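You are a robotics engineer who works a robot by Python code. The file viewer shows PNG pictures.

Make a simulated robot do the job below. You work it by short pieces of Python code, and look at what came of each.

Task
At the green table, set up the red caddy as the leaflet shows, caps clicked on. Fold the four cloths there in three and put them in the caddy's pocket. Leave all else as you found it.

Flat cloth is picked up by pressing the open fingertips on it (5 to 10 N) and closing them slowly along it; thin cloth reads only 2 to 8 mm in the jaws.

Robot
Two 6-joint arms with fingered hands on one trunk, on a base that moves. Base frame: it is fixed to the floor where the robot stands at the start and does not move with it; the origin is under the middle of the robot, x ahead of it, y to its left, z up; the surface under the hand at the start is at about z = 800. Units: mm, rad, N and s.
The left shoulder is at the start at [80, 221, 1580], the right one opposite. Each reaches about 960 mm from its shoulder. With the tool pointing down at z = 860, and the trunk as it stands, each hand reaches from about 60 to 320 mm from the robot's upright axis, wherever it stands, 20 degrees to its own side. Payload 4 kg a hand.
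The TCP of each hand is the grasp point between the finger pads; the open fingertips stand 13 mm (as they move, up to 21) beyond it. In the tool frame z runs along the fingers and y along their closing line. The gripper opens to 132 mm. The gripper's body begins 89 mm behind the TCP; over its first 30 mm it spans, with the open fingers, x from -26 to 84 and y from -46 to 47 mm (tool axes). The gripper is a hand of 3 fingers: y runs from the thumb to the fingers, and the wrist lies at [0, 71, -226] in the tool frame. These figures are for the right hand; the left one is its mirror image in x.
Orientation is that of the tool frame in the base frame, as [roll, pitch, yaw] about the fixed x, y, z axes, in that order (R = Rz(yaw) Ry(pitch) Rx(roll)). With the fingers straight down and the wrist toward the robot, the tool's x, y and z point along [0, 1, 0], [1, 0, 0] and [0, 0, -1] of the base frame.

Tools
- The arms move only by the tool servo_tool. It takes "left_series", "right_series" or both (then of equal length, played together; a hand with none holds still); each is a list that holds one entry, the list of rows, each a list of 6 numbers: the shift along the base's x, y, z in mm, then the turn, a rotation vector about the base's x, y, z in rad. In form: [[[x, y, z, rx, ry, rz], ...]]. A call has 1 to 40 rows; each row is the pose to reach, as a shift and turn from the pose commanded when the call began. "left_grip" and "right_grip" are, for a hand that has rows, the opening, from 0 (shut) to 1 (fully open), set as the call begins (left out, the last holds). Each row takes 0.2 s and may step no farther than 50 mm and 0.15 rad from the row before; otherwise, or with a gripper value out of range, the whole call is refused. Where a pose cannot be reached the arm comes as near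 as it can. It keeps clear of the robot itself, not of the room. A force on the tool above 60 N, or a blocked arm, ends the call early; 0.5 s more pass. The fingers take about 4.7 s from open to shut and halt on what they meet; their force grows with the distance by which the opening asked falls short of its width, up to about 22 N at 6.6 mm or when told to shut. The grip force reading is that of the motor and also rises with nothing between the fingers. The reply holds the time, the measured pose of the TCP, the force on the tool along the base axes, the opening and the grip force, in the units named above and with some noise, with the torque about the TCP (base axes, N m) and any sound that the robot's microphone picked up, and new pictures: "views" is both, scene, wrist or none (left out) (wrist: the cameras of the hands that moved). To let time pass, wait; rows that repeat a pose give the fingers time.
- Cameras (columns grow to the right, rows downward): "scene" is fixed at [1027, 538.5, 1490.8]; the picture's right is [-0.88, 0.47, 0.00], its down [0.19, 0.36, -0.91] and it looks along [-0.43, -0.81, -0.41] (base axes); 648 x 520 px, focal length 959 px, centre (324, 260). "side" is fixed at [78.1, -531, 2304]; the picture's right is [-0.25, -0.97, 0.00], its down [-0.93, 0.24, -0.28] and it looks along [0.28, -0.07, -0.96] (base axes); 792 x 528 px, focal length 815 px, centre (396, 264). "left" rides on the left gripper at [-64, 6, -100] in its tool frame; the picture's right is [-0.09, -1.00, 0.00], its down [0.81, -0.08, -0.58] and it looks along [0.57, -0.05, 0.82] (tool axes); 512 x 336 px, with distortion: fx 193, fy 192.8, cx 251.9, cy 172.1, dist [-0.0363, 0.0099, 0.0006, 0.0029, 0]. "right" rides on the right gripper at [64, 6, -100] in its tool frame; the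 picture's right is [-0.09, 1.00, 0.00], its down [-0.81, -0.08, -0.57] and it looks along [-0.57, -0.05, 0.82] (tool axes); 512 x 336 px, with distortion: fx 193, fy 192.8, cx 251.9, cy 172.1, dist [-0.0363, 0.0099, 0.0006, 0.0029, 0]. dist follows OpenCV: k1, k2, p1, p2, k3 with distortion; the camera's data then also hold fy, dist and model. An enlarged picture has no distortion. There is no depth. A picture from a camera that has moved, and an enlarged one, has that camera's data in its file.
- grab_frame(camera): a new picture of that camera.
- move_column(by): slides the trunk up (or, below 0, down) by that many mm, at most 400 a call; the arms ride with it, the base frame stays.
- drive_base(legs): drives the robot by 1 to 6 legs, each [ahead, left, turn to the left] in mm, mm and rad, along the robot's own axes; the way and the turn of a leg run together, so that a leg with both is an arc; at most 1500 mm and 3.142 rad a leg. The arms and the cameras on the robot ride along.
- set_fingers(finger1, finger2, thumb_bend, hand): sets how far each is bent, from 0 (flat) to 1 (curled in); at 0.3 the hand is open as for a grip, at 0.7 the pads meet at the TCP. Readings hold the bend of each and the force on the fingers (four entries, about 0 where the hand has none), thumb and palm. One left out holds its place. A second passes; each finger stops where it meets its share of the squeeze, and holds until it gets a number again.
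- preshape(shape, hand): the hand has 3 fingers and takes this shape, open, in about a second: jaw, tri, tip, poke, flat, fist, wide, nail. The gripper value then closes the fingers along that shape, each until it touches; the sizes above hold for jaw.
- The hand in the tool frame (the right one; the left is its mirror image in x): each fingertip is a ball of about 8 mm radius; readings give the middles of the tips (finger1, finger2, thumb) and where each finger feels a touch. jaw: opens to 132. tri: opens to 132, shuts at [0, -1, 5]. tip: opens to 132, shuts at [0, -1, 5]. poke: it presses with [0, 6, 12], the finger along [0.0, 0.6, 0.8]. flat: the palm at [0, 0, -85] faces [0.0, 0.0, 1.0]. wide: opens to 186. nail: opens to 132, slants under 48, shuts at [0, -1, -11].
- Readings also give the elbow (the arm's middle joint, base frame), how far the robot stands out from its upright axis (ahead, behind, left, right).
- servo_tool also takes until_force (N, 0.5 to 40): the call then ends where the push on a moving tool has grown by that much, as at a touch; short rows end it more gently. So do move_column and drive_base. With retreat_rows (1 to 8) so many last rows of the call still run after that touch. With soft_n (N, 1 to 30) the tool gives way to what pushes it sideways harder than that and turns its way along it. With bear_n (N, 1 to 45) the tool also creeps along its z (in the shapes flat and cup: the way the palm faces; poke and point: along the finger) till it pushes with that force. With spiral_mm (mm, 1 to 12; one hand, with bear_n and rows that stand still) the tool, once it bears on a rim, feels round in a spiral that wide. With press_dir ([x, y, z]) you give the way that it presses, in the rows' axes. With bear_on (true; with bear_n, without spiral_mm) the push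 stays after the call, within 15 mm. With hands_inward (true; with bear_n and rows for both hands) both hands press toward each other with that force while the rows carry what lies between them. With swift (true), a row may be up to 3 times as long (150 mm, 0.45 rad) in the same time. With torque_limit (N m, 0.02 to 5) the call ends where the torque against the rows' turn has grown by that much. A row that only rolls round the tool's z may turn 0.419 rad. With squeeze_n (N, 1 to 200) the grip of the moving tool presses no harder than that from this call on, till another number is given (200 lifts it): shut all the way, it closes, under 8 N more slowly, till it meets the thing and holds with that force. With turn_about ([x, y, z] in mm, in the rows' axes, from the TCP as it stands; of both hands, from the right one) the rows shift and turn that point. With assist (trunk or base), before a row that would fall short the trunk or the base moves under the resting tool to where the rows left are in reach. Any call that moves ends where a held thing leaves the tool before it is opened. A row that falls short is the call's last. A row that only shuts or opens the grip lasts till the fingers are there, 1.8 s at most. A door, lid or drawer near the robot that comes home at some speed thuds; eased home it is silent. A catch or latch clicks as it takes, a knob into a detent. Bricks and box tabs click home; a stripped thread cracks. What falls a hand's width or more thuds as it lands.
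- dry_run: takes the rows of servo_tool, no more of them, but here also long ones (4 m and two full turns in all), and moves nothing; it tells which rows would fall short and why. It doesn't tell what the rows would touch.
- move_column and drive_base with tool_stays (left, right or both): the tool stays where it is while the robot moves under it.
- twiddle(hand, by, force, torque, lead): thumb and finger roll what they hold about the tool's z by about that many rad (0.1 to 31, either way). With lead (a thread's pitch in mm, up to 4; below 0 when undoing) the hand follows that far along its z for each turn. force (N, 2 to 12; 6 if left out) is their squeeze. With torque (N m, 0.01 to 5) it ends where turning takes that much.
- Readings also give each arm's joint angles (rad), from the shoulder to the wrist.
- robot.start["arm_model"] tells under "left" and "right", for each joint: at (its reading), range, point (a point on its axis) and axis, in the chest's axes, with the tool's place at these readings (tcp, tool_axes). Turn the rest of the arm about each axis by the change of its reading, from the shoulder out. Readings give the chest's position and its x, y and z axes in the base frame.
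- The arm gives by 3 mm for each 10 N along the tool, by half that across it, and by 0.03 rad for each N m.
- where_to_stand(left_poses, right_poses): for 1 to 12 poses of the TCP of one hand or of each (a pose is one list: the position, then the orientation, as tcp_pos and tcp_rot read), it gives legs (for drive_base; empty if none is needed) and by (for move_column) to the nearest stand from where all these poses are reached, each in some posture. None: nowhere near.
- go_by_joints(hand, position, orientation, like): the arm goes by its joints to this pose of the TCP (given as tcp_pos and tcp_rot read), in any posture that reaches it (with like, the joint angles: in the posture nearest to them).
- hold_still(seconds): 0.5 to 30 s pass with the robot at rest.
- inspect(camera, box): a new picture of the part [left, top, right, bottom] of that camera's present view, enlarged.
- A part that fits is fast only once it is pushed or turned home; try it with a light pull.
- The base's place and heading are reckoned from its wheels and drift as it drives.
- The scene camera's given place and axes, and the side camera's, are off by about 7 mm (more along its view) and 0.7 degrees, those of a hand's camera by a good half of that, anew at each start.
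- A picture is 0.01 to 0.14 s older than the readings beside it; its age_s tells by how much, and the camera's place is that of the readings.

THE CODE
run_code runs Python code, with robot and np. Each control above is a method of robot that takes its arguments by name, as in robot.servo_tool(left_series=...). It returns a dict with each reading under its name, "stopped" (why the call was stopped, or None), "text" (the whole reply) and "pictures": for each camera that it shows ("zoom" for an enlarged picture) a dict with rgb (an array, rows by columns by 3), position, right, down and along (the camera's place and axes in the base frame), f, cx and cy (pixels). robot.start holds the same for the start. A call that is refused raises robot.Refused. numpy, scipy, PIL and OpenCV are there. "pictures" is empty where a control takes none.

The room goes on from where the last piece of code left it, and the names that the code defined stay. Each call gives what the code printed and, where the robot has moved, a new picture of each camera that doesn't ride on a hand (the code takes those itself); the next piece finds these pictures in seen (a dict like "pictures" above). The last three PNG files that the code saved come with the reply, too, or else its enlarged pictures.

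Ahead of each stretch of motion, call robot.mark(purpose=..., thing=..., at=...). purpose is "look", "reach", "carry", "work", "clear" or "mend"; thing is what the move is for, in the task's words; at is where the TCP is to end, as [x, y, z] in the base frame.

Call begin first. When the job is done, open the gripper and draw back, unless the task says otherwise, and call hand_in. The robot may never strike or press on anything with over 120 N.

Request:
begin()

```text
The code runs in /workdir/runs/start0.
t: 0.0
left_tcp_pos: [411.0, -60.2, 919.0]
left_tcp_rot: [-3.14, -0.002, 1.569]
left_contact_force: [0.0, 0.0, 0.0]
left_moment: [0.0, 0.0, 0.0]
left_gripper_width: 131.9
left_gripper_force: 0.0
left_shape: jaw
left_bend: [0.3, 0.3, 0.3]
left_finger forces: [0.0, 0.0, 0.1, 0.1, 0.0, 0.0]
left_fingertips: [[-12.2, 73.4, 4.6], [12.5, 74.1, 5.0], [0.2, -75.1, 4.0]]
left_joint angles: [-0.611, 0.326, 0.0, 1.087, 0.412, -1.983, 0.665]
left_elbow: [208.0, 131.0, 1237.0]
right_tcp_pos: [439.5, -519.5, 942.1]
right_tcp_rot: [-3.142, 0.0, 1.571]
right_contact_force: [0.0, 0.0, 0.0]
right_moment: [0.0, 0.0, 0.0]
right_gripper_width: 131.9
right_gripper_force: 0.0
right_shape: jaw
right_bend: [0.3, 0.3, 0.3]
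right_finger forces: [0.0, 0.0, 0.1, 0.1, 0.0, 0.0]
right_fingertips: [[11.9, 73.9, 5.6], [-11.8, 74.0, 4.4], [0.2, -75.5, 3.5]]
right_joint angles: [0.607, 0.417, 0.0, 1.019, -0.415, -2.004, -0.672]
right_elbow: [233.0, -327.0, 1253.0]
trunk travel left (down, up): [-833.0, 7.0]
robot x, y, heading: [-0.6, 0.5, 0.002]
stands out: [580.0, 290.0, 320.0, 580.0]
chest position: [3.8, -2.3, 1580.2]
chest axes: [[1.0, 0.0, -0.0024], [0.0, 1.0, 0.0015], [0.0024, -0.0015, 1.0]]
at 0 s; pictures: scene, side
```

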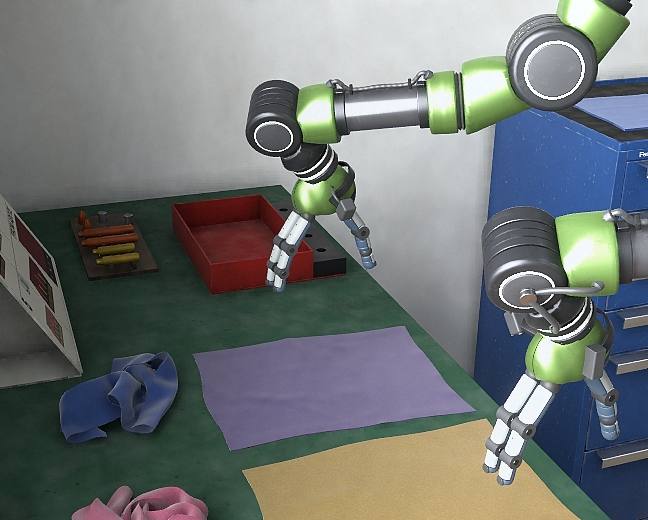

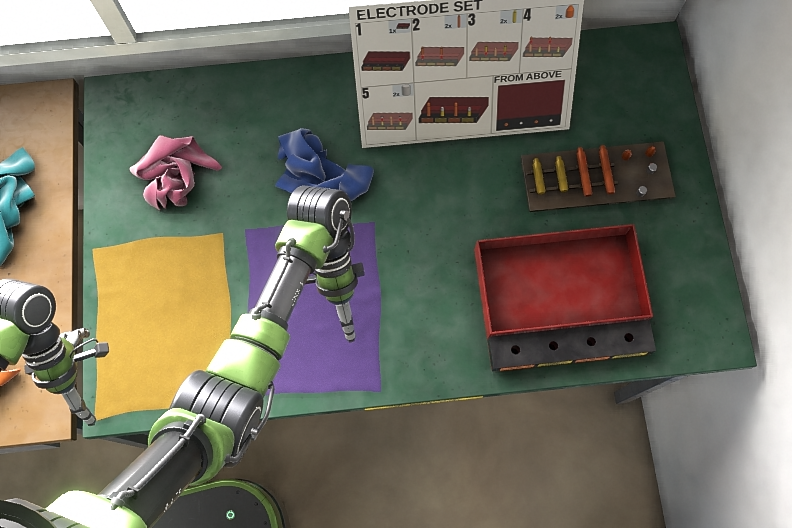

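```python
import numpy as np
from PIL import Image
print(robot.start.keys())
print(robot.start['arm_model'])
for k,v in robot.start['pictures'].items():
    print(k,{a:b for a,b in v.items() if a!='rgb'})
r=robot.inspect(camera='side',box=[340,0,590,155])
Image.fromarray(r['pictures']['zoom']['rgb']).save('a.png')
r=robot.inspect(camera='side',box=[510,130,690,225])
Image.fromarray(r['pictures']['zoom']['rgb']).save('b.png')
r=robot.inspect(camera='side',box=[460,215,670,385])
Image.fromarray(r['pictures']['zoom']['rgb']).save('c.png')
print({a:b for a,b in r['pictures']['zoom'].items() if a!='rgb'}, r['pictures']['zoom']['rgb'].shape)
```

```text
dict_keys(['stopped', 'text', 't', 'left_tcp_pos', 'left_tcp_rot', 'left_contact_force', 'left_moment', 'left_gripper_width', 'left_gripper_force', 'left_shape', 'left_bend', 'left_finger forces', 'left_fingertips', 'left_joint angles', 'left_elbow', 'right_tcp_pos', 'right_tcp_rot', 'right_contact_force', 'right_moment', 'right_gripper_width', 'right_gripper_force', 'right_shape', 'right_bend', 'right_finger forces', 'right_fingertips', 'right_joint angles', 'right_elbow', 'trunk travel left (down, up)', 'robot x, y, heading', 'stands out', 'chest position', 'chest axes', 'pictures', 'arm_model'])
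{'left': {'at': [-0.61121, 0.32585, 0.0, 1.08682, 0.4126, -1.98217, 0.66427], 'range': [[-1.8675, 1.8675], [-1.15192, 2.16421], [0.0, 0.0], [0.03491, 2.56563], [-2.86234, 2.86234], [-2.00713, 2.00713], [-3.00197, 3.00197]], 'point': [[76.0, 223.3, 103.6], [76.2, 223.2, 0.0], [106.0, 202.3, -106.5], [204.8, 133.2, -342.7], [288.5, 74.5, -397.1], [476.7, -57.3, -433.1], [431.9, -57.3, -486.8]], 'axis': [[-0.0024, 0.0015, 1.0], [-0.5738, -0.819, -0.0002], [0.0, 0.0, 0.0], [-0.5738, -0.819, -0.0002], [-0.8091, 0.5669, 0.1548], [-0.4748, -0.7859, 0.3961], [0.6408, -0.0003, 0.7677]], 'slides': [False, False, False, False, False, False, False], 'tcp': [406.6, -57.5, -658.9], 'tool_axes': [[0.002, 1.0, -0.0013], [1.0, -0.002, 0.0026], [0.0026, -0.0013, -1.0]]}, 'right': {'at': [0.6072, 0.41766, 0.0, 1.01945, -0.41574, -2.00381, -0.6723], 'range': [[-1.8675, 1.8675], [-1.15192, 2.16421], [0.0, 0.0], [0.03491, 2.56563], [-2.86234, 2.86234], [-2.00713, 2.00713], [-3.00197, 3.00197]], 'point': [[76.0, -218.3, 104.3], [76.2, -218.5, 0.6], [114.0, -244.7, -102.1], [230.4, -325.6, -326.2], [315.5, -384.6, -378.1], [504.8, -516.2, -408.5], [460.0, -516.3, -462.3]], 'axis': [[0.0024, -0.0015, -1.0], [-0.5706, -0.8212, -0.0001], [0.0, 0.0, 0.0], [-0.5706, -0.8212, -0.0001], [0.8142, -0.5657, -0.1306], [-0.4787, -0.7814, 0.4003], [-0.6398, -0.0017, -0.7685]], 'slides': [False, False, False, False, False, False, False], 'tcp': [435.0, -516.7, -634.4], 'tool_axes': [[0.0002, 1.0, -0.0024], [1.0, -0.0001, 0.0039], [0.0039, -0.0024, -1.0]]}}
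scene {'position': array([1027. ,  538.5, 1490.8]), 'right': array([-0.8848,  0.466 ,  0.    ]), 'down': array([ 0.1896,  0.3599, -0.9135]), 'along': array([-0.4257, -0.8083, -0.4068]), 'f': 958.8, 'cx': 324.0, 'cy': 260.0, 'age_s': 0.094}
right {'position': array([ 444.7, -455.4, 1040.8]), 'right': array([ 9.956e-01, -9.340e-02,  1.000e-04]), 'down': array([-0.0765, -0.8145,  0.5752]), 'along': array([-0.0537, -0.5726, -0.8181]), 'f': 193.0, 'cx': 251.9, 'cy': 172.1, 'fy': 192.8, 'dist': array([-0.0363,  0.0099,  0.0006,  0.0029,  0.    ]), 'model': 'radial', 'age_s': 0.021}
left {'position': array([ 417.9, -124.9, 1018. ]), 'right': array([-0.996 , -0.0902,  0.0013]), 'down': array([-0.073 ,  0.8143,  0.5757]), 'along': array([-0.0529,  0.5733, -0.8176]), 'f': 193.0, 'cx': 251.9, 'cy': 172.1, 'fy': 192.8, 'dist': array([-0.0363,  0.0099,  0.0006,  0.0029,  0.    ]), 'model': 'radial', 'age_s': 0.035}
side {'position': array([  78.1, -531. , 2304. ]), 'right': array([-0.2452, -0.9695,  0.    ]), 'down': array([-0.9295,  0.2351, -0.2841]), 'along': array([ 0.2754, -0.0696, -0.9588]), 'f': 814.9, 'cx': 396.0, 'cy': 264.0, 'age_s': 0.039}
{'position': array([  78.1, -531. , 2304. ]), 'right': array([-0.2452, -0.9695,  0.    ]), 'down': array([-0.9295,  0.2351, -0.2841]), 'along': array([ 0.2754, -0.0696, -0.9588]), 'f': 2530.9, 'cx': -128.9, 'cy': 152.2, 'age_s': 0.039} (528, 792, 3)
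at 0 s; pictures: a.png, b.png, c.png
```

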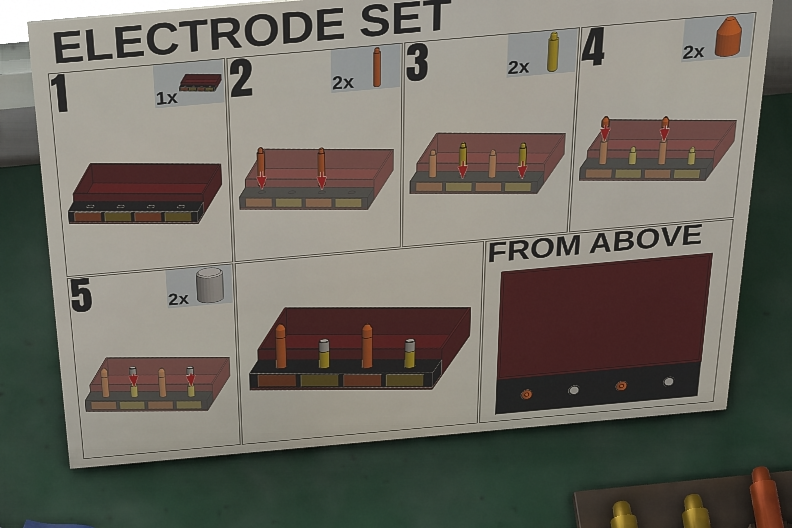

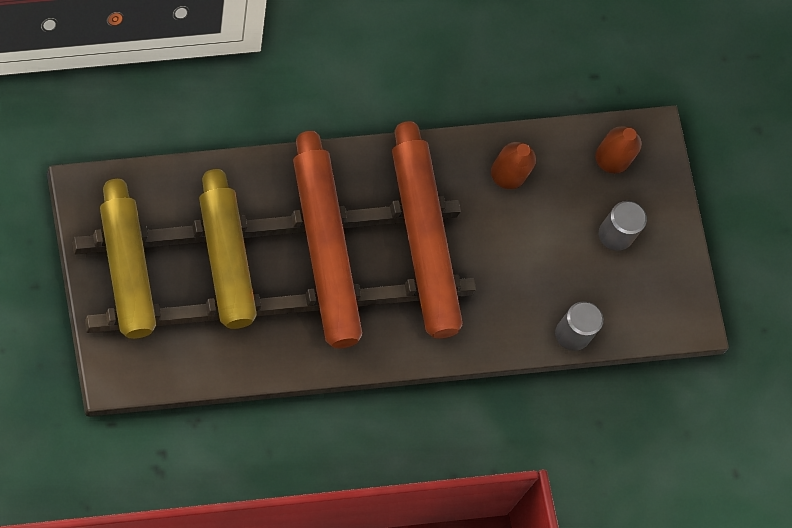

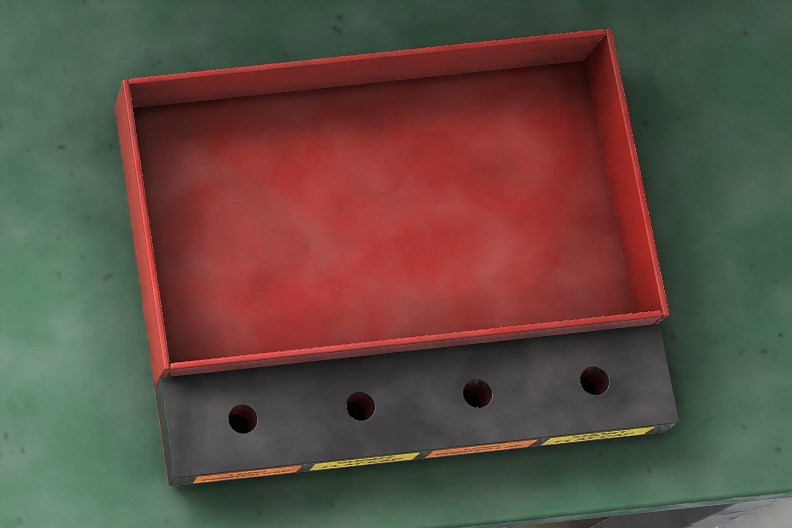

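```python
def zoom(cam,box,name=None):
    r=robot.inspect(camera=cam,box=box)
    p=r['pictures']['zoom']
    if name: Image.fromarray(p['rgb']).save(name)
    return p
p1=zoom('side',[350,5,470,85],'a.png')
p2=zoom('side',[465,0,585,80],'b.png')
p3=zoom('side',[355,65,490,150],'c.png')
```

```text
at 0 s; pictures: a.png, b.png, c.png
```

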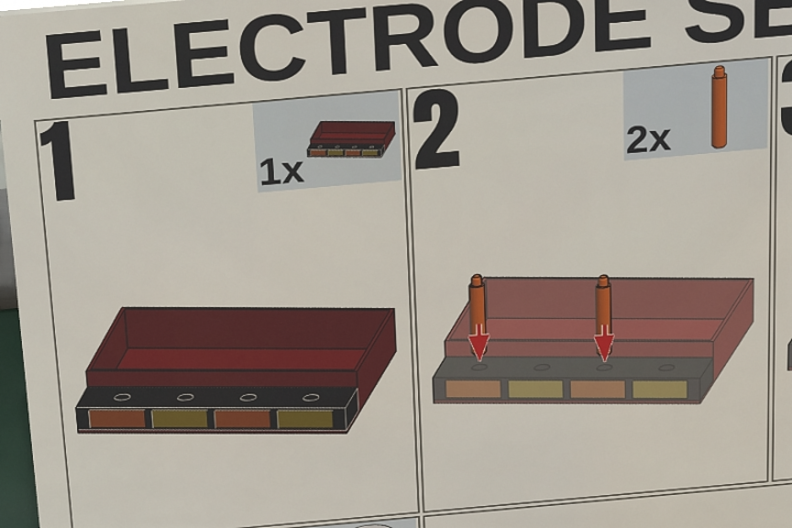

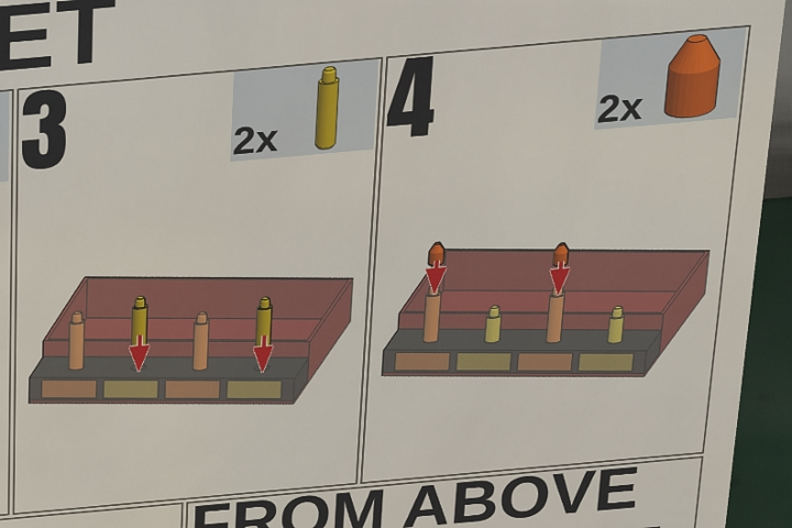

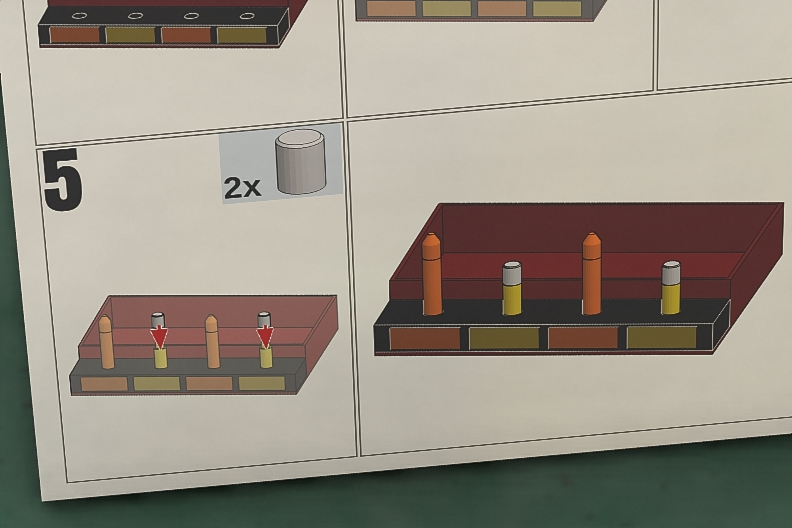

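```python
s1=zoom('scene',[60,195,170,285],'a.png')
s2=zoom('scene',[160,170,360,320],'b.png')
s3=zoom('side',[70,110,400,430],'c.png')
```

```text
at 0 s; pictures: a.png, b.png, c.png
```

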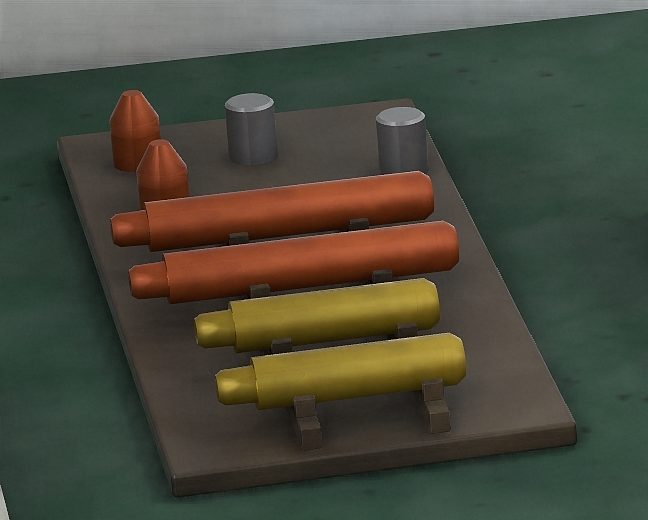

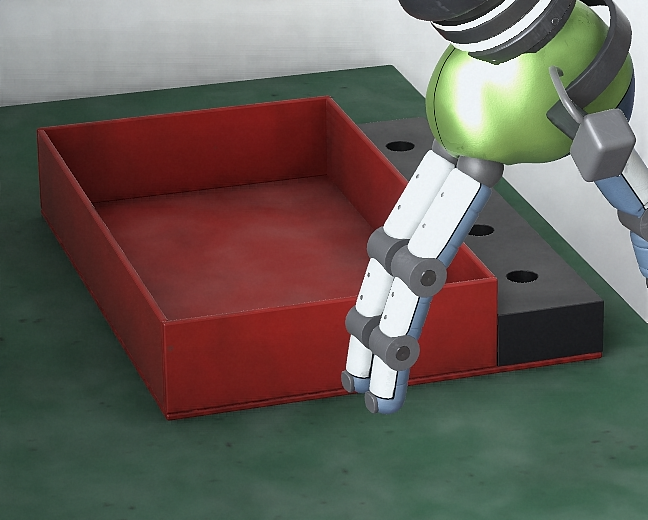

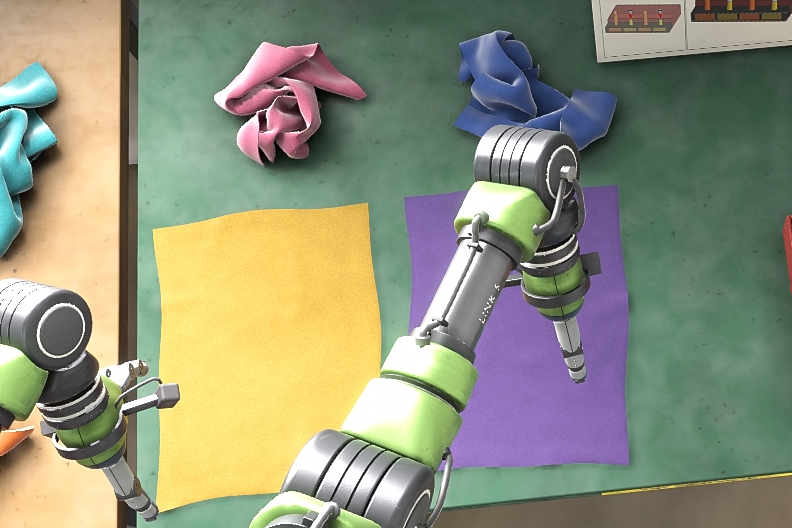

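```python
import cv2
from scipy.spatial.transform import Rotation as Rot
def ray(p,u,v):
    if 'dist' in p and p.get('dist') is not None and np.any(p['dist']):
        K=np.array([[p['f'],0,p['cx']],[0,p.get('fy',p['f']),p['cy']],[0,0,1]])
        x,y=cv2.undistortPoints(np.array([[[u,v]]],float),K,np.array(p['dist'],float))[0,0]
    else:
        x=(u-p['cx'])/p['f']; y=(v-p['cy'])/p['f']
    d=np.array(p['along'])+x*np.array(p['right'])+y*np.array(p['down'])
    return np.array(p['position'],float),d/np.linalg.norm(d)
def onz(p,u,v,z):
    o,d=ray(p,u,v); return o+d*(z-o[2])/d[2]
def proj(p,X):
    X=np.array(X,float)-p['position']
    x=X@p['right'];y=X@p['down'];z=X@p['along']
    x=x/z;y=y/z
    if 'dist' in p and p.get('dist') is not None and np.any(p['dist']):
        k1,k2,p1,p2,k3=p['dist']; r2=x*x+y*y; c=1+k1*r2+k2*r2*r2+k3*r2**3
        x,y=x*c+2*p1*x*y+p2*(r2+2*x*x), y*c+p1*(r2+2*y*y)+2*p2*x*y
        return np.array([p['f']*x+p['cx'],p.get('fy',p['f'])*y+p['cy']])
    return np.array([p['f']*x+p['cx'],p['f']*y+p['cy']])
def tri(*obs):
    A=np.zeros((3,3));b=np.zeros(3);rs=[]
    for p,u,v in obs:
        o,d=ray(p,u,v);M=np.eye(3)-np.outer(d,d);A+=M;b+=M@o;rs.append((o,M))
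    X=np.linalg.solve(A,b)
    return X.round(1),[round(float(np.linalg.norm(M@(X-o))),1) for o,M in rs]
np.set_printoptions(suppress=True,precision=2,linewidth=150)
SD=robot.start['pictures']['side'];SC=robot.start['pictures']['scene']
zt=zoom('side',[510,130,690,225]); zc=zoom('side',[460,215,670,385])
print('caddy rim corners')
print(tri((zc,123,80),(s2,165,322)))
print(tri((zc,610,29),(s2,38,128)))
print(tri((zc,668,317),(s2,331,97)))
print(tri((zc,163,376),(s2,497,278)))
print('hole1',tri((zc,243,419),(s2,522,277)))
print('hole2',tri((zc,360,406),(s2,480,230)))
print('hole4',tri((zc,594,381),(s2,400,146)))
print('block corner',tri((zc,175,478),(s2,604,301)))
print('tray')
print(tri((zt,50,167),(s1,173,479)))
print(tri((zt,88,411),(s1,576,424)))
print(tri((zt,677,106),(s1,58,138)))
print(tri((zt,728,349),(s1,411,99)))
print('caps')
print(tri((zt,523,150),(s1,161,142)))
print(tri((zt,629,134),(s1,132,93)))
print(tri((zt,628,217),(s1,250,102)))
print(tri((zt,585,319),(s1,401,116)))
print('cloth purple')
print(tri((SD,246,229),(SC,231,450)))
print(tri((SD,374,223),(SC,194,354)))
print(tri((SD,381,391),(SC,405,326)))
print(tri((SD,223,234),(SC,243,470)))
for n,uv in dict(t1=(84,437),t2=(756,366),t3=(677,21),t4=(85,78),y1=(93,248),y2=(223,234),y3=(96,418),p1=(246,229),p2=(374,223),p3=(381,391),pink=(175,170),blue=(320,170),l1=(362,148),l2=(570,129)).items():
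    print(n,onz(SD,*uv,800))
```

```text
caddy rim corners
(array([ 515.6, -802.8,  844.6]), [12.5, 12.5])
(array([  476.1, -1102.2,   841. ]), [13.4, 13.4])
(array([  297. , -1078.8,   838. ]), [14.3, 14.3])
(array([ 336.5, -778.5,  842. ]), [15.6, 15.6])
hole1 (array([ 302. , -820. ,  820.2]), [13.9, 13.9])
hole2 (array([ 292.4, -889.6,  820.2]), [13.7, 13.7])
hole4 (array([  273.7, -1030.4,   818.7]), [14.7, 14.7])
block corner (array([ 278.1, -771.3,  820.4]), [14.0, 14.0])
tray
(array([ 682.7, -946.9,  795.7]), [12.7, 12.7])
(array([ 564.6, -929.7,  795.7]), [13.0, 13.0])
(array([  642.9, -1237. ,   793.9]), [13.8, 13.8])
(array([  524.4, -1220.1,   792.8]), [14.2, 14.2])
caps
(array([  628.9, -1149.6,   820.8]), [13.1, 13.1])
(array([  625.2, -1199. ,   820.2]), [13.4, 13.4])
(array([  588.8, -1187.8,   814.4]), [13.5, 13.5])
(array([  547.2, -1153.3,   813.8]), [13.8, 13.8])
cloth purple
(array([ 662.1, -378.5,  795. ]), [10.3, 10.3])
(array([ 615.4, -625.3,  792.8]), [12.1, 12.1])
(array([ 292. , -561.2,  790.6]), [12.4, 12.4])
(array([ 664.2, -333.6,  794.9]), [11.5, 11.5])
t1 [331.86 -12.26 800.  ]
t2 [  154.84 -1239.58   800.  ]
t3 [  883.41 -1346.62   800.  ]
t4 [1055.81 -115.88  800.  ]
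y1 [685.27 -79.32 800.  ]
y2 [ 651.69 -328.69  800.  ]
y3 [360.35 -38.21 800.  ]
p1 [ 650.81 -374.09  800.  ]
p2 [ 601.65 -618.99  800.  ]
p3 [ 280.6  -553.66  800.  ]
pink [ 807.53 -261.05  800.  ]
blue [ 736.67 -541.23  800.  ]
l1 [ 762.57 -633.55  800.  ]
l2 [  700.05 -1051.55   800.  ]
at 0 s; pictures: 011_zoom.png, 012_zoom.png
```

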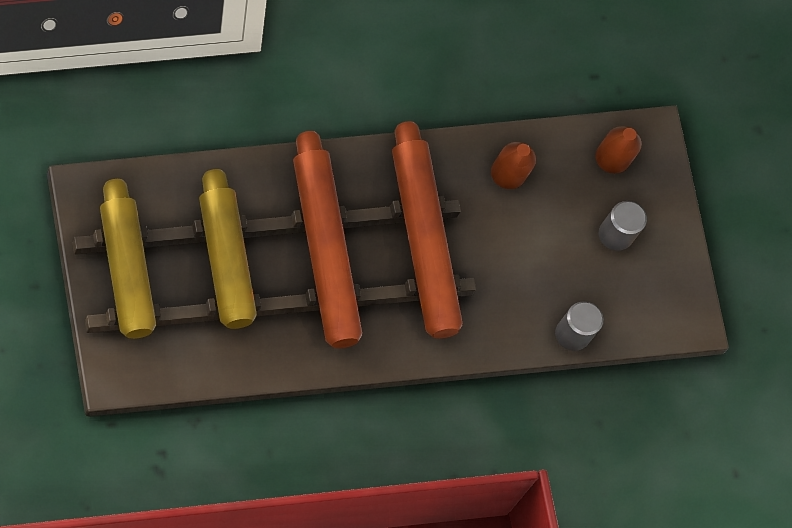

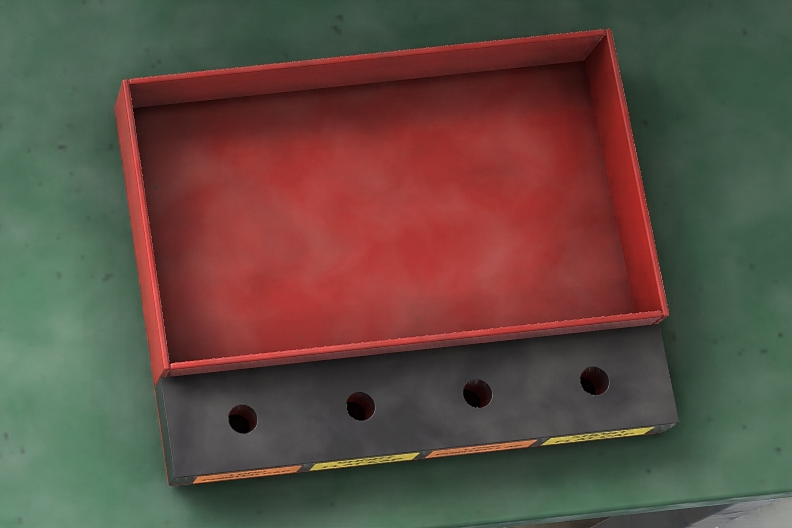

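```python
L0=robot.grab_frame(camera='left')['pictures']['left'];R0=robot.grab_frame(camera='right')['pictures']['right']
im=np.vstack([L0['rgb'],R0['rgb']])
Image.fromarray(im).resize((1024,1344),Image.LANCZOS).save('a.png')
f1=zoom('scene',[250,170,400,300],'b.png')
f2=zoom('scene',[465,340,640,500],'c.png')
```

```text
at 0 s; pictures: a.png, b.png, c.png
```

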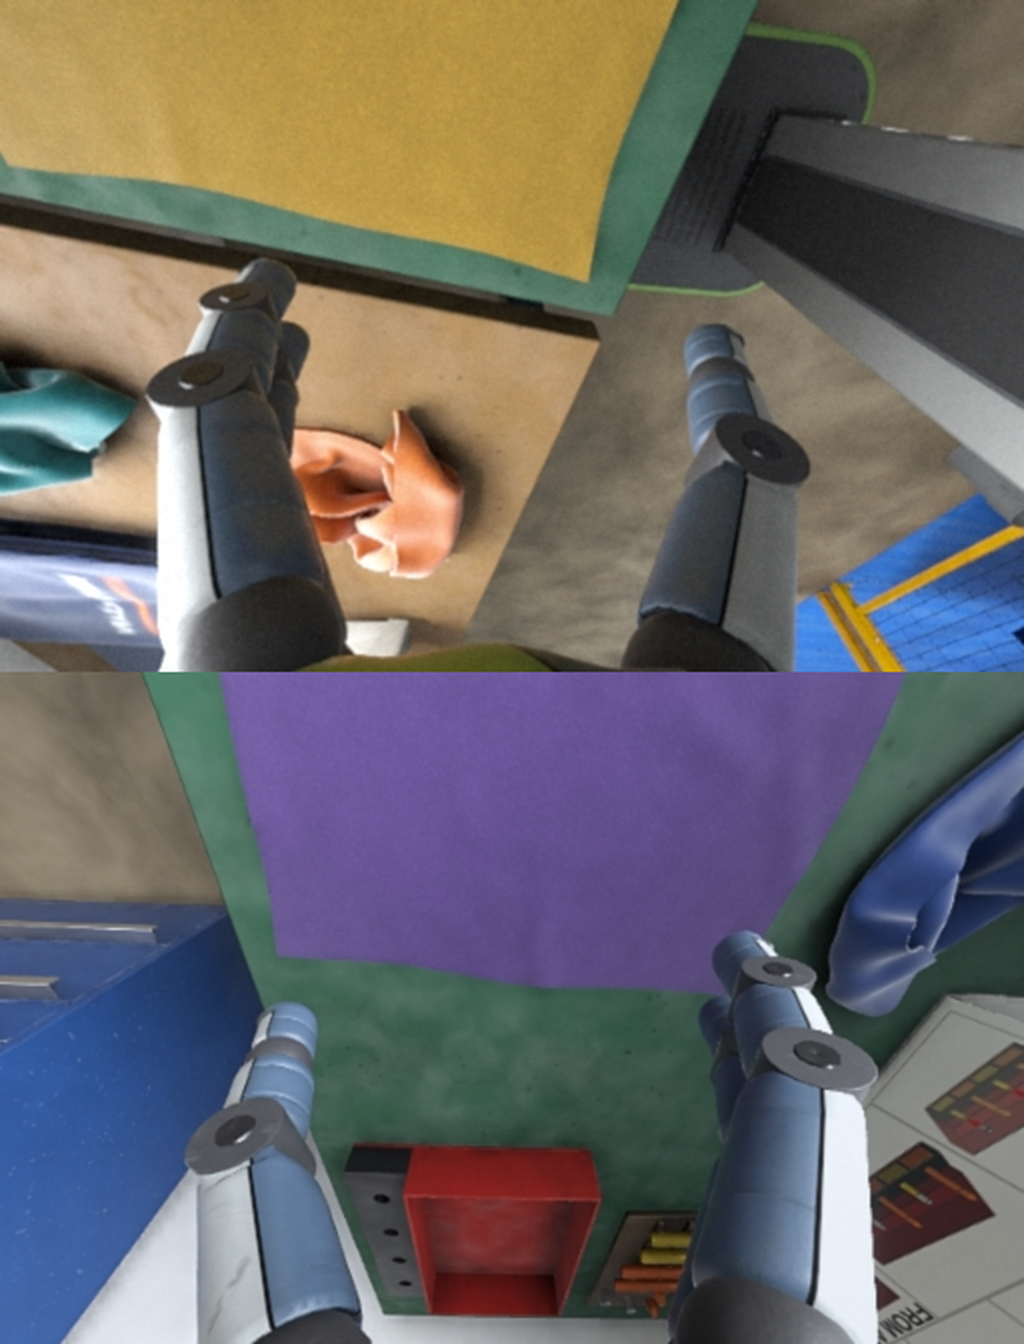

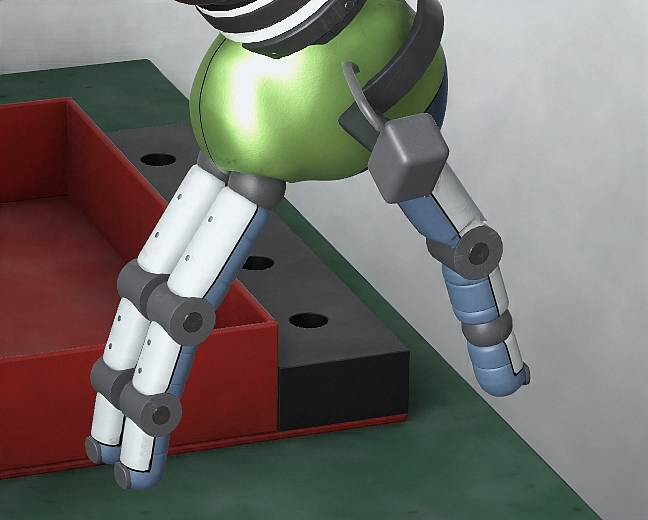

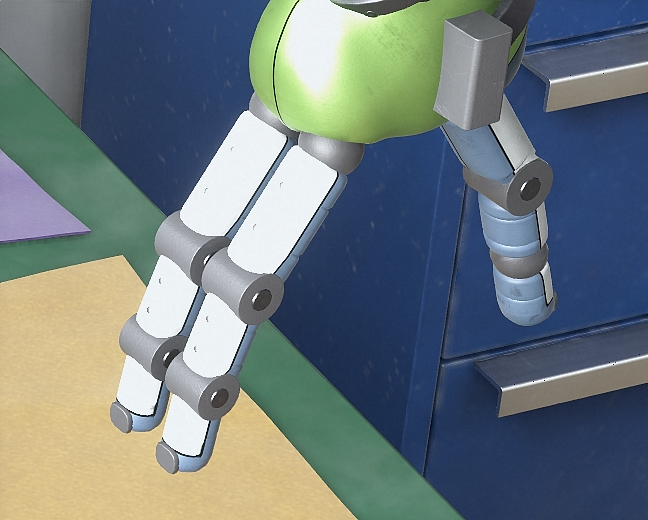

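```python
from PIL import ImageDraw
def RM(rpy): return Rot.from_euler('xyz',rpy).as_matrix()
st=robot.hold_still(seconds=0.5) if False else robot.start
def tips(st,h):
    R=RM(st[h+'_tcp_rot']);return np.array(st[h+'_tcp_pos'])+np.array(st[h+'_fingertips'])@R.T
print(tips(st,'left'),tips(st,'right'))
def overlay(p,pts,name,scale=1,rad=None):
    im=Image.fromarray(p['rgb']);im=im.resize((im.width*scale,im.height*scale),Image.LANCZOS);d=ImageDraw.Draw(im)
    for X in pts:
        u,v=(proj(p,X)+0.0)*scale
        r=3 if rad is None else rad*p['f']*scale/((np.array(X)-p['position'])@p['along'])
        d.ellipse([u-r,v-r,u+r,v+r],outline=(255,0,255))
    im.save(name)
T=np.vstack([tips(st,'left'),tips(st,'right')])
g1=zoom('side',[290,260,410,350]); g2=zoom('side',[20,330,140,440])
overlay(g1,T,'a.png',rad=8);overlay(g2,T,'b.png',rad=8)
overlay(f1,T,'t1.png',rad=8);overlay(f2,T,'t2.png',rad=8)
Image.fromarray(np.hstack([np.array(Image.open('t1.png')),np.array(Image.open('t2.png'))])).save('c.png')
for p in (g1,g2,f1,f2): print([proj(p,X) for X in T])
```

```text
[[484.37 -72.52 914.26]
 [485.11 -47.82 913.91]
 [335.89 -59.86 915.12]] [[ 513.4  -507.58  936.53]
 [ 513.5  -531.28  937.73]
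 [ 364.   -519.32  938.57]]
[array([-1175.69,   446.52]), array([-1258.96,   464.54]), array([-1148.76,   950.84]), array([233.  , -11.98]), array([309.89, -32.06]), array([385.25, 454.04])]
[array([394.04,  29.31]), array([325.91,  44.05]), array([416.08, 441.94]), array([1546.61, -345.83]), array([1609.52, -362.26]), array([1671.18,   35.46])]
[array([1101.  , 1174.97]), array([1162.05, 1230.63]), array([1580.59, 1040.21]), array([221.74, 456.53]), array([190.5, 427. ]), array([583.8 , 354.51])]
[array([229.56, 402.16]), array([279.16, 447.38]), array([619.22, 292.67]), array([-484.83, -181.57]), array([-510.22, -205.57]), array([-190.67, -264.46])]
at 0 s; pictures: t1.png, t2.png, c.png
```

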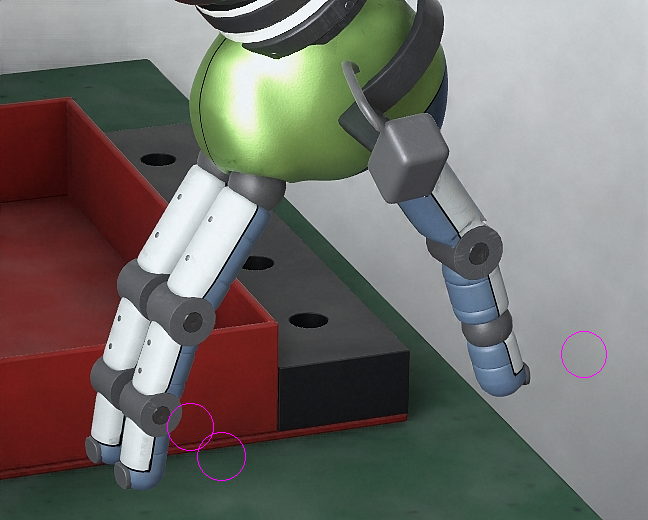

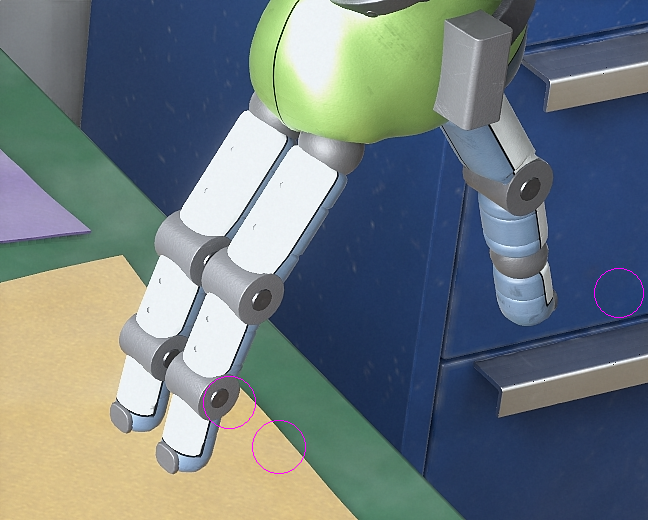

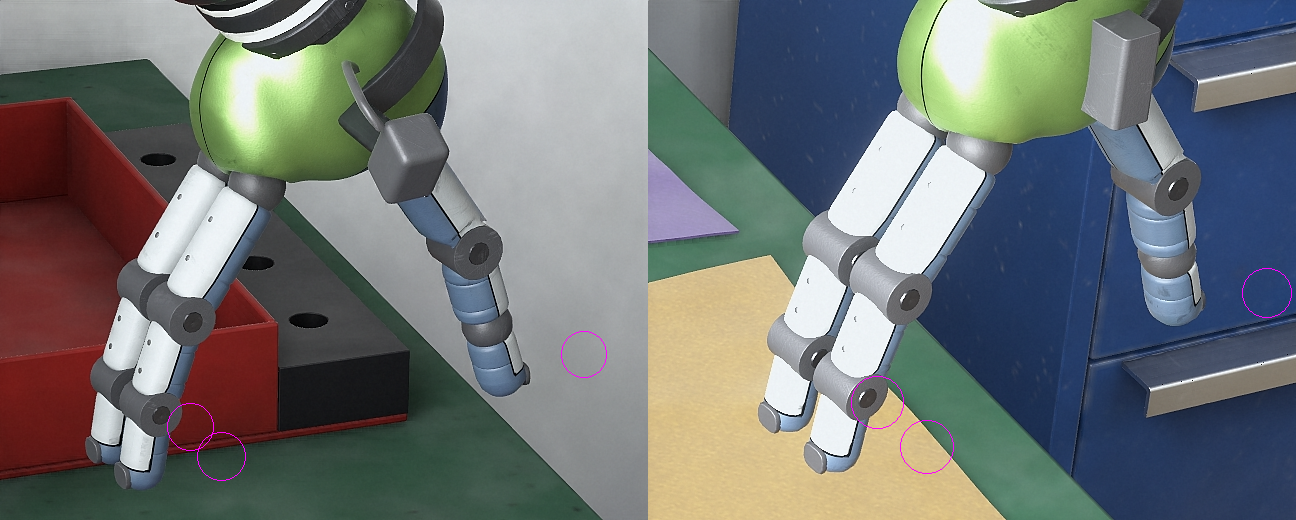

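View /workdir/runs/start0/a.png

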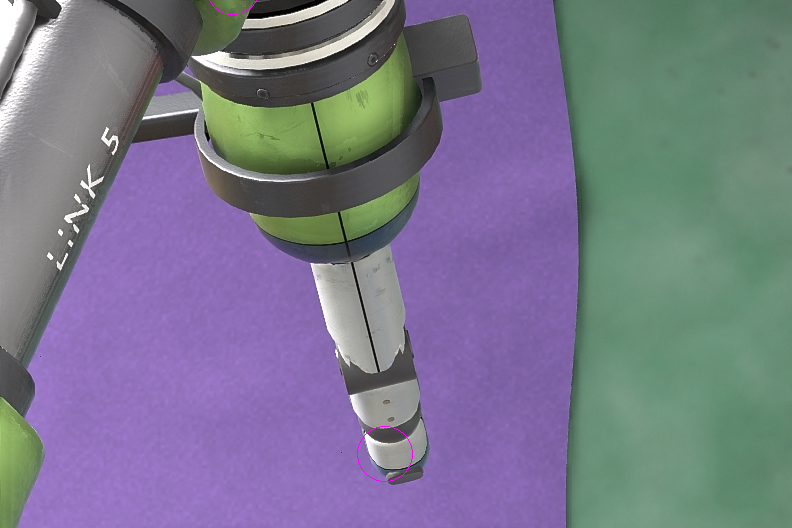

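View /workdir/runs/start0/b.png

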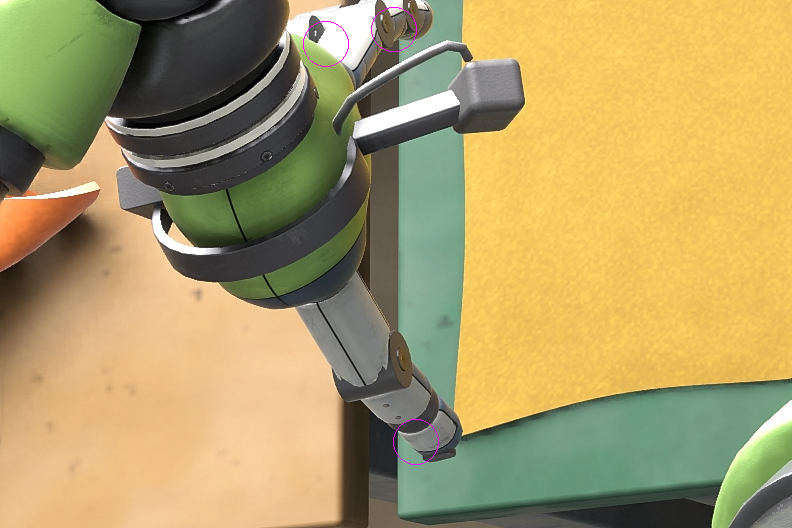

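```python
r1=zoom('right',[160,220,370,336],'t1.png')
r2=zoom('right',[100,100,420,230],'t2.png')
l1=zoom('left',[0,60,400,220],'t3.png')
overlay(r1,T[3:],'a.png',rad=8);overlay(r2,T[3:],'b.png',rad=8);overlay(l1,T[:3],'c.png',rad=8)
for p in (r1,r2,l1): print({a:b for a,b in p.items() if a!='rgb'},p['rgb'].shape)
import os
for f in ['t1.png','t2.png','t3.png']: os.remove(f)
```

```text
{'position': array([ 444.7, -455.4, 1040.8]), 'right': array([ 1.  , -0.09,  0.  ]), 'down': array([-0.08, -0.81,  0.58]), 'along': array([-0.05, -0.57, -0.82]), 'f': 458.4, 'cx': 226.0, 'cy': -91.1, 'age_s': 0.021} (333, 512, 3)
{'position': array([ 444.7, -455.4, 1040.8]), 'right': array([ 1.  , -0.09,  0.  ]), 'down': array([-0.08, -0.81,  0.58]), 'along': array([-0.05, -0.57, -0.82]), 'f': 301.4, 'cx': 244.6, 'cy': 178.0, 'age_s': 0.021} (333, 512, 3)
{'position': array([ 417.9, -124.9, 1018. ]), 'right': array([-1.  , -0.09,  0.  ]), 'down': array([-0.07,  0.81,  0.58]), 'along': array([-0.05,  0.57, -0.82]), 'f': 238.2, 'cx': 325.7, 'cy': 208.0, 'age_s': 0.035} (333, 512, 3)
at 0 s; pictures: a.png, b.png, c.png
```

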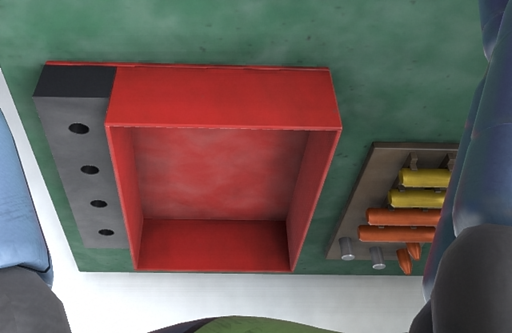

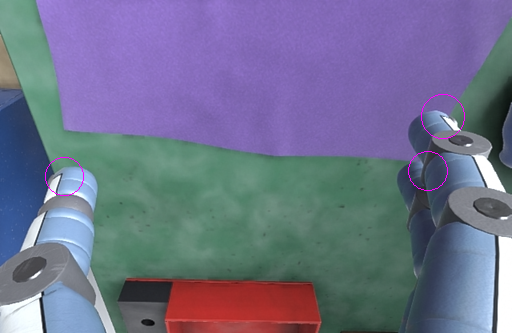

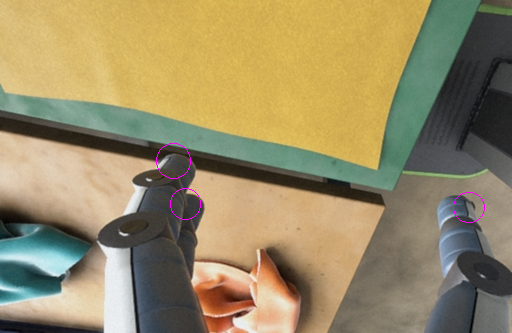

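```python
print('cab floor corner',onz(R0,114,117,0),onz(R0,0,114,0))
print('cab edge tri',tri((R0,0,190),(SC,585,470)))
for z in (0,100,200,300): print(z,'base',onz(SD,250,481,z),onz(SD,282,520,z),onz(SD,180,492,z), onz(L0,430,22,z),onz(L0,382,144,z))
print('wall floor',onz(SD,641,400,0),onz(SD,667,525,0))
c1=zoom('scene',[470,60,648,260],'a.png')
c2=zoom('right',[0,60,200,336],'b.png')
c3=zoom('side',[540,340,792,528],'c.png')
```

```text
cab floor corner [-358.58 -735.38    0.  ] [-1003.44  -650.93     0.  ]
cab edge tri (array([ -33.4, -546.8,  630.5]), [169.9, 169.9])
0 base [ 238.05 -159.71   -0.  ] [ 117.01 -223.48    0.  ] [256.35  30.77   0.  ] [-327.12 -256.19    0.  ] [-394.8   317.19    0.  ]
100 base [ 231.11 -175.82  100.  ] [ 115.32 -236.83  100.  ] [248.62   6.38 100.  ] [-253.93 -243.29  100.  ] [-314.97  273.76  100.  ]
200 base [ 224.16 -191.94  200.  ] [ 113.63 -250.18  200.  ] [240.88 -18.   200.  ] [-180.75 -230.4   200.  ] [-235.14  230.34  200.  ]
300 base [ 217.22 -208.05  300.  ] [ 111.95 -263.52  300.  ] [233.14 -42.38 300.  ] [-107.56 -217.5   300.  ] [-155.3   186.91  300.  ]
wall floor [  184.7  -1267.95     0.  ] [ -149.82 -1226.1      0.  ]
at 0 s; pictures: a.png, b.png, c.png
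```

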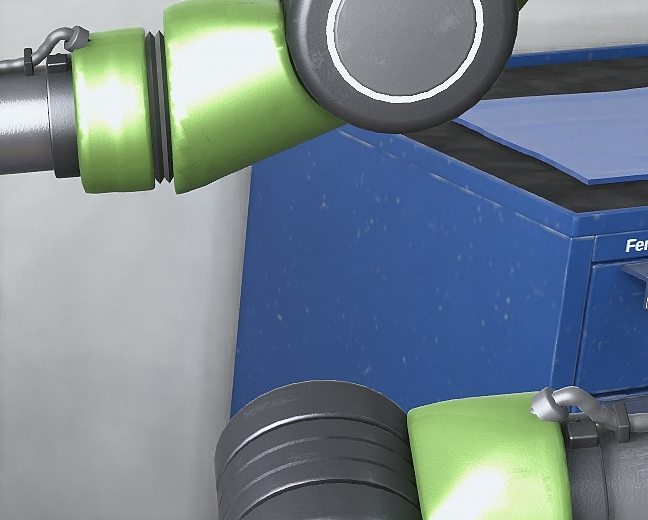

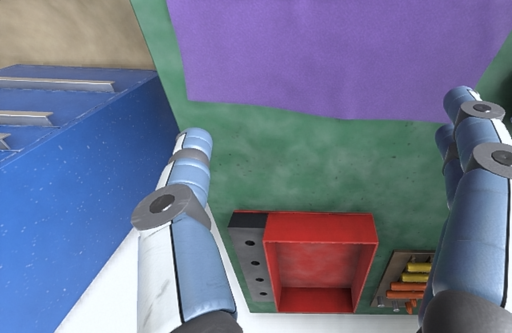

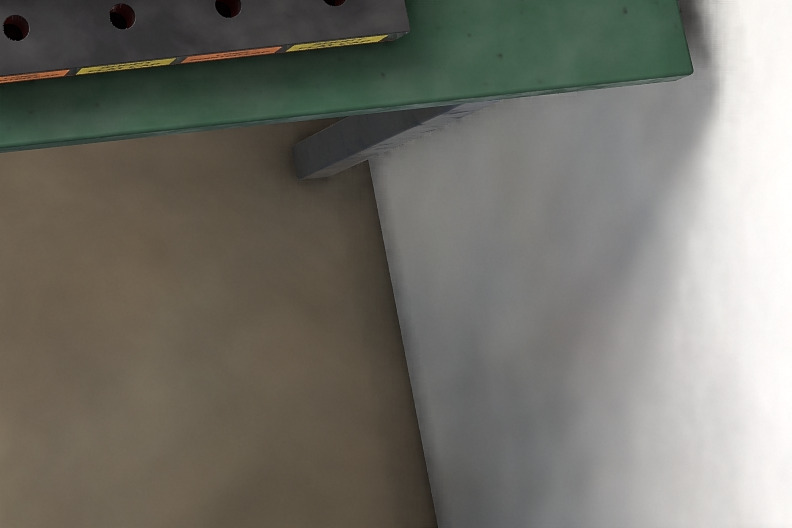

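```python
from scipy.optimize import least_squares
def corr(p,c):
    # c: 6 numbers, shift and turn in the camera's own axes
    q=dict(p);A=np.array([p['right'],p['down'],p['along']],float).T
    U,_,Vt=np.linalg.svd(A);A=U@Vt
    q['position']=np.array(p['position'],float)+A@c[:3]
    B=A@Rot.from_rotvec(c[3:]).as_matrix()
    q['right'],q['down'],q['along']=B[:,0],B[:,1],B[:,2]
    return q
OBS=[] # cam, pic, id, u,v, sigma px
def ob(cam,p,i,u,v,s=1.5): OBS.append((cam,{a:b for a,b in p.items() if a!='rgb'},i,u,v,s))
KN={'Lf1':T[0],'Lf2':T[1],'Lt':T[2],'Rf1':T[3],'Rf2':T[4],'Rt':T[5]}
ob('scene',f1,'Rf1',141,466,3);ob('scene',f1,'Rf2',110,440,3);ob('scene',f1,'Rt',498,371,3)
ob('scene',f2,'Lf1',138,405,3);ob('scene',f2,'Lf2',188,446,3);ob('scene',f2,'Lt',524,299,3)
ob('side',g1,'Rt',398,452,4);ob('side',g2,'Lt',437,432,4);ob('side',g2,'Lf1',410,18,6)
ob('right',r2,'Rt',76,187,3);ob('right',r2,'Rf1',433,135,3);ob('right',r2,'Rf2',418,183,3)
ob('left',l1,'Lt',455,212,3);ob('left',l1,'Lf1',176,171,3);ob('left',l1,'Lf2',188,209,3)
for i,a,b,c in [('cFL',(123,80),(165,322),(341,128)),('cFR',(610,29),(38,128),(293,272)),('cNR',(668,317),(331,97),(136,270)),('cNL',(163,376),(497,278),(105,125)),
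  ('h1',(243,419),(522,277),(79,128.5)),('h2',(360,406),(480,230),(90,170)),('h3',(477,393),None,(98.5,203.5)),('h4',(594,381),(400,146),(106,232)),('bNL',(175,478),(604,301),(33,96))]:
    ob('side',zc,i,*a,1.5)
    if b: ob('scene',s2,i,*b,1.5)
    ob('right',r1,i,*c,1)
for i,a,b,c in [('tFL',(50,167),(173,479),None),('tNL',(88,411),(576,424),(373,147)),('tFR',(677,106),(58,138),None),('tNR',(728,349),(411,99),(326,259)),
  ('oc1',(523,150),(161,142),None),('oc2',(629,134),(132,93),None),('gc2',(628,217),(250,102),(378,266)),('gc1',(585,319),(401,116),(348,258))]:
    ob('side',zt,i,*a,1.5);ob('scene',s1,i,*b,2)
    if c: ob('right',r1,i,*c,1.5)
ob('side',s3,'pFL',404,197);ob('scene',SC,'pFL',231,450,1)
ob('side',s3,'pFR',619,185);ob('scene',SC,'pFR',194,354,1)
ob('side',s3,'pNR',629,465);ob('scene',SC,'pNR',405,326,1);ob('right',r2,'pNR',64,129,1)
ob('side',s3,'yFR',368,203);ob('scene',SC,'yFR',243,470,1)
ob('side',s3,'yNL',158,513);ob('left',l1,'yNL',378,169,1)
ob('side',s3,'yFL',153,229);ob('left',l1,'yFL',5,92,1)
ob('side',g2,'TNL',399,515,3);ob('left',l1,'TNL',393,191,1)
ob('side',c3,'TNR',693,71,3);ob('scene',s2,'TNR',393,65,2);ob('right',r1,'TNR',80,271,1)
CAMS=['scene','side','left','right']
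def run_ba(OBS,KN,flat):
    ids=sorted({o[2] for o in OBS})
    X0=[]
    for i in ids:
        X0.append(KN[i] if i in KN else tri(*[(o[1],o[3],o[4]) for o in OBS if o[2]==i])[0])
    x0=np.r_[np.zeros(24),800,np.ravel(X0)]
    def f(x):
        C={c:x[6*k:6*k+6] for k,c in enumerate(CAMS)};P=dict(zip(ids,x[25:].reshape(-1,3)));r=[]
        for cam,p,i,u,v,s in OBS: r+=list((proj(corr(p,C[cam]),P[i])-[u,v])/s)
        for c in CAMS:
            k=1 if c in('scene','side') else .6
            r+=list(C[c][:3]/(np.array([7,7,12])*k))+list(C[c][3:]/(0.012*k))
        for i in ids:
            if i in KN: r+=list((P[i]-KN[i])/0.8)
            if i in flat: r.append((P[i][2]-x[24]-flat[i])/0.7)
        return np.array(r)
    s=least_squares(f,x0,loss='soft_l1',x_scale=np.r_[np.tile([1,1,1,.002,.002,.002],4),np.ones(len(x0)-24)])
    x=s.x;C={c:x[6*k:6*k+6] for k,c in enumerate(CAMS)};P=dict(zip(ids,x[25:].reshape(-1,3)))
    res=f(x)[:2*len(OBS)].reshape(-1,2)
    for o,e in zip(OBS,res):
        if np.linalg.norm(e)>2: print('big',o[0],o[2],e*o[5])
    return C,P,x[24]
flat={'pFL':1.5,'pFR':1.5,'pNR':1.5,'yFR':1.5,'yNL':1.5,'yFL':1.5,'TNL':0,'TNR':0}
CC,PP,ZT=run_ba(OBS,KN,flat)
print(ZT)
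for c in CC: print(c,CC[c][:3],np.degrees(CC[c][3:]))
for i in PP: print(i,PP[i])
```

```text
big right cNR [-2.03 -0.66]
big side cNL [ 0.5  -6.83]
799.7459219627182
scene [  8.52   4.02 -15.06] [ 0.38  0.85 -0.49]
side [-2.35 -2.06 -6.37] [-0.14 -0.07 -0.11]
left [ 3.12 -2.65 -7.87] [0.01 0.03 0.03]
right [-0.49 -4.89 -7.33] [0.05 0.04 0.24]
Lf1 [484.8  -72.38 914.25]
Lf2 [484.99 -47.92 914.09]
Lt [335.79 -60.04 915.04]
Rf1 [ 513.4  -507.73  936.88]
Rf2 [ 513.44 -531.29  937.53]
Rt [ 364.01 -519.15  938.34]
TNL [329.31  -4.01 799.67]
TNR [  154.45 -1239.43   799.67]
bNL [ 263.42 -757.67  833.76]
cFL [ 500.26 -790.43  855.22]
cFR [  459.88 -1086.33   855.34]
cNL [ 323.63 -765.33  856.01]
cNR [  282.05 -1062.02   854.59]
gc1 [  530.37 -1137.05   827.74]
gc2 [  571.64 -1171.44   827.81]
h1 [ 286.96 -806.05  834.16]
h2 [ 277.41 -874.99  834.77]
h3 [ 267.99 -944.43  834.68]
h4 [  258.31 -1014.04   834.6 ]
oc1 [  611.88 -1133.99   833.53]
oc2 [  607.95 -1182.71   833.33]
pFL [ 648.68 -366.42  801.38]
pFR [ 600.87 -615.96  801.18]
pNR [ 276.16 -548.69  801.33]
tFL [ 666.36 -933.86  806.14]
tFR [  625.24 -1220.17   807.19]
tNL [ 548.39 -916.32  807.2 ]
tNR [  507.31 -1202.67   807.57]
yFL [681.82 -71.88 801.22]
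yFR [ 651.86 -323.02  801.23]
yNL [352.26 -30.06 801.28]
at 0 s; pictures: none, as the robot has not moved
```

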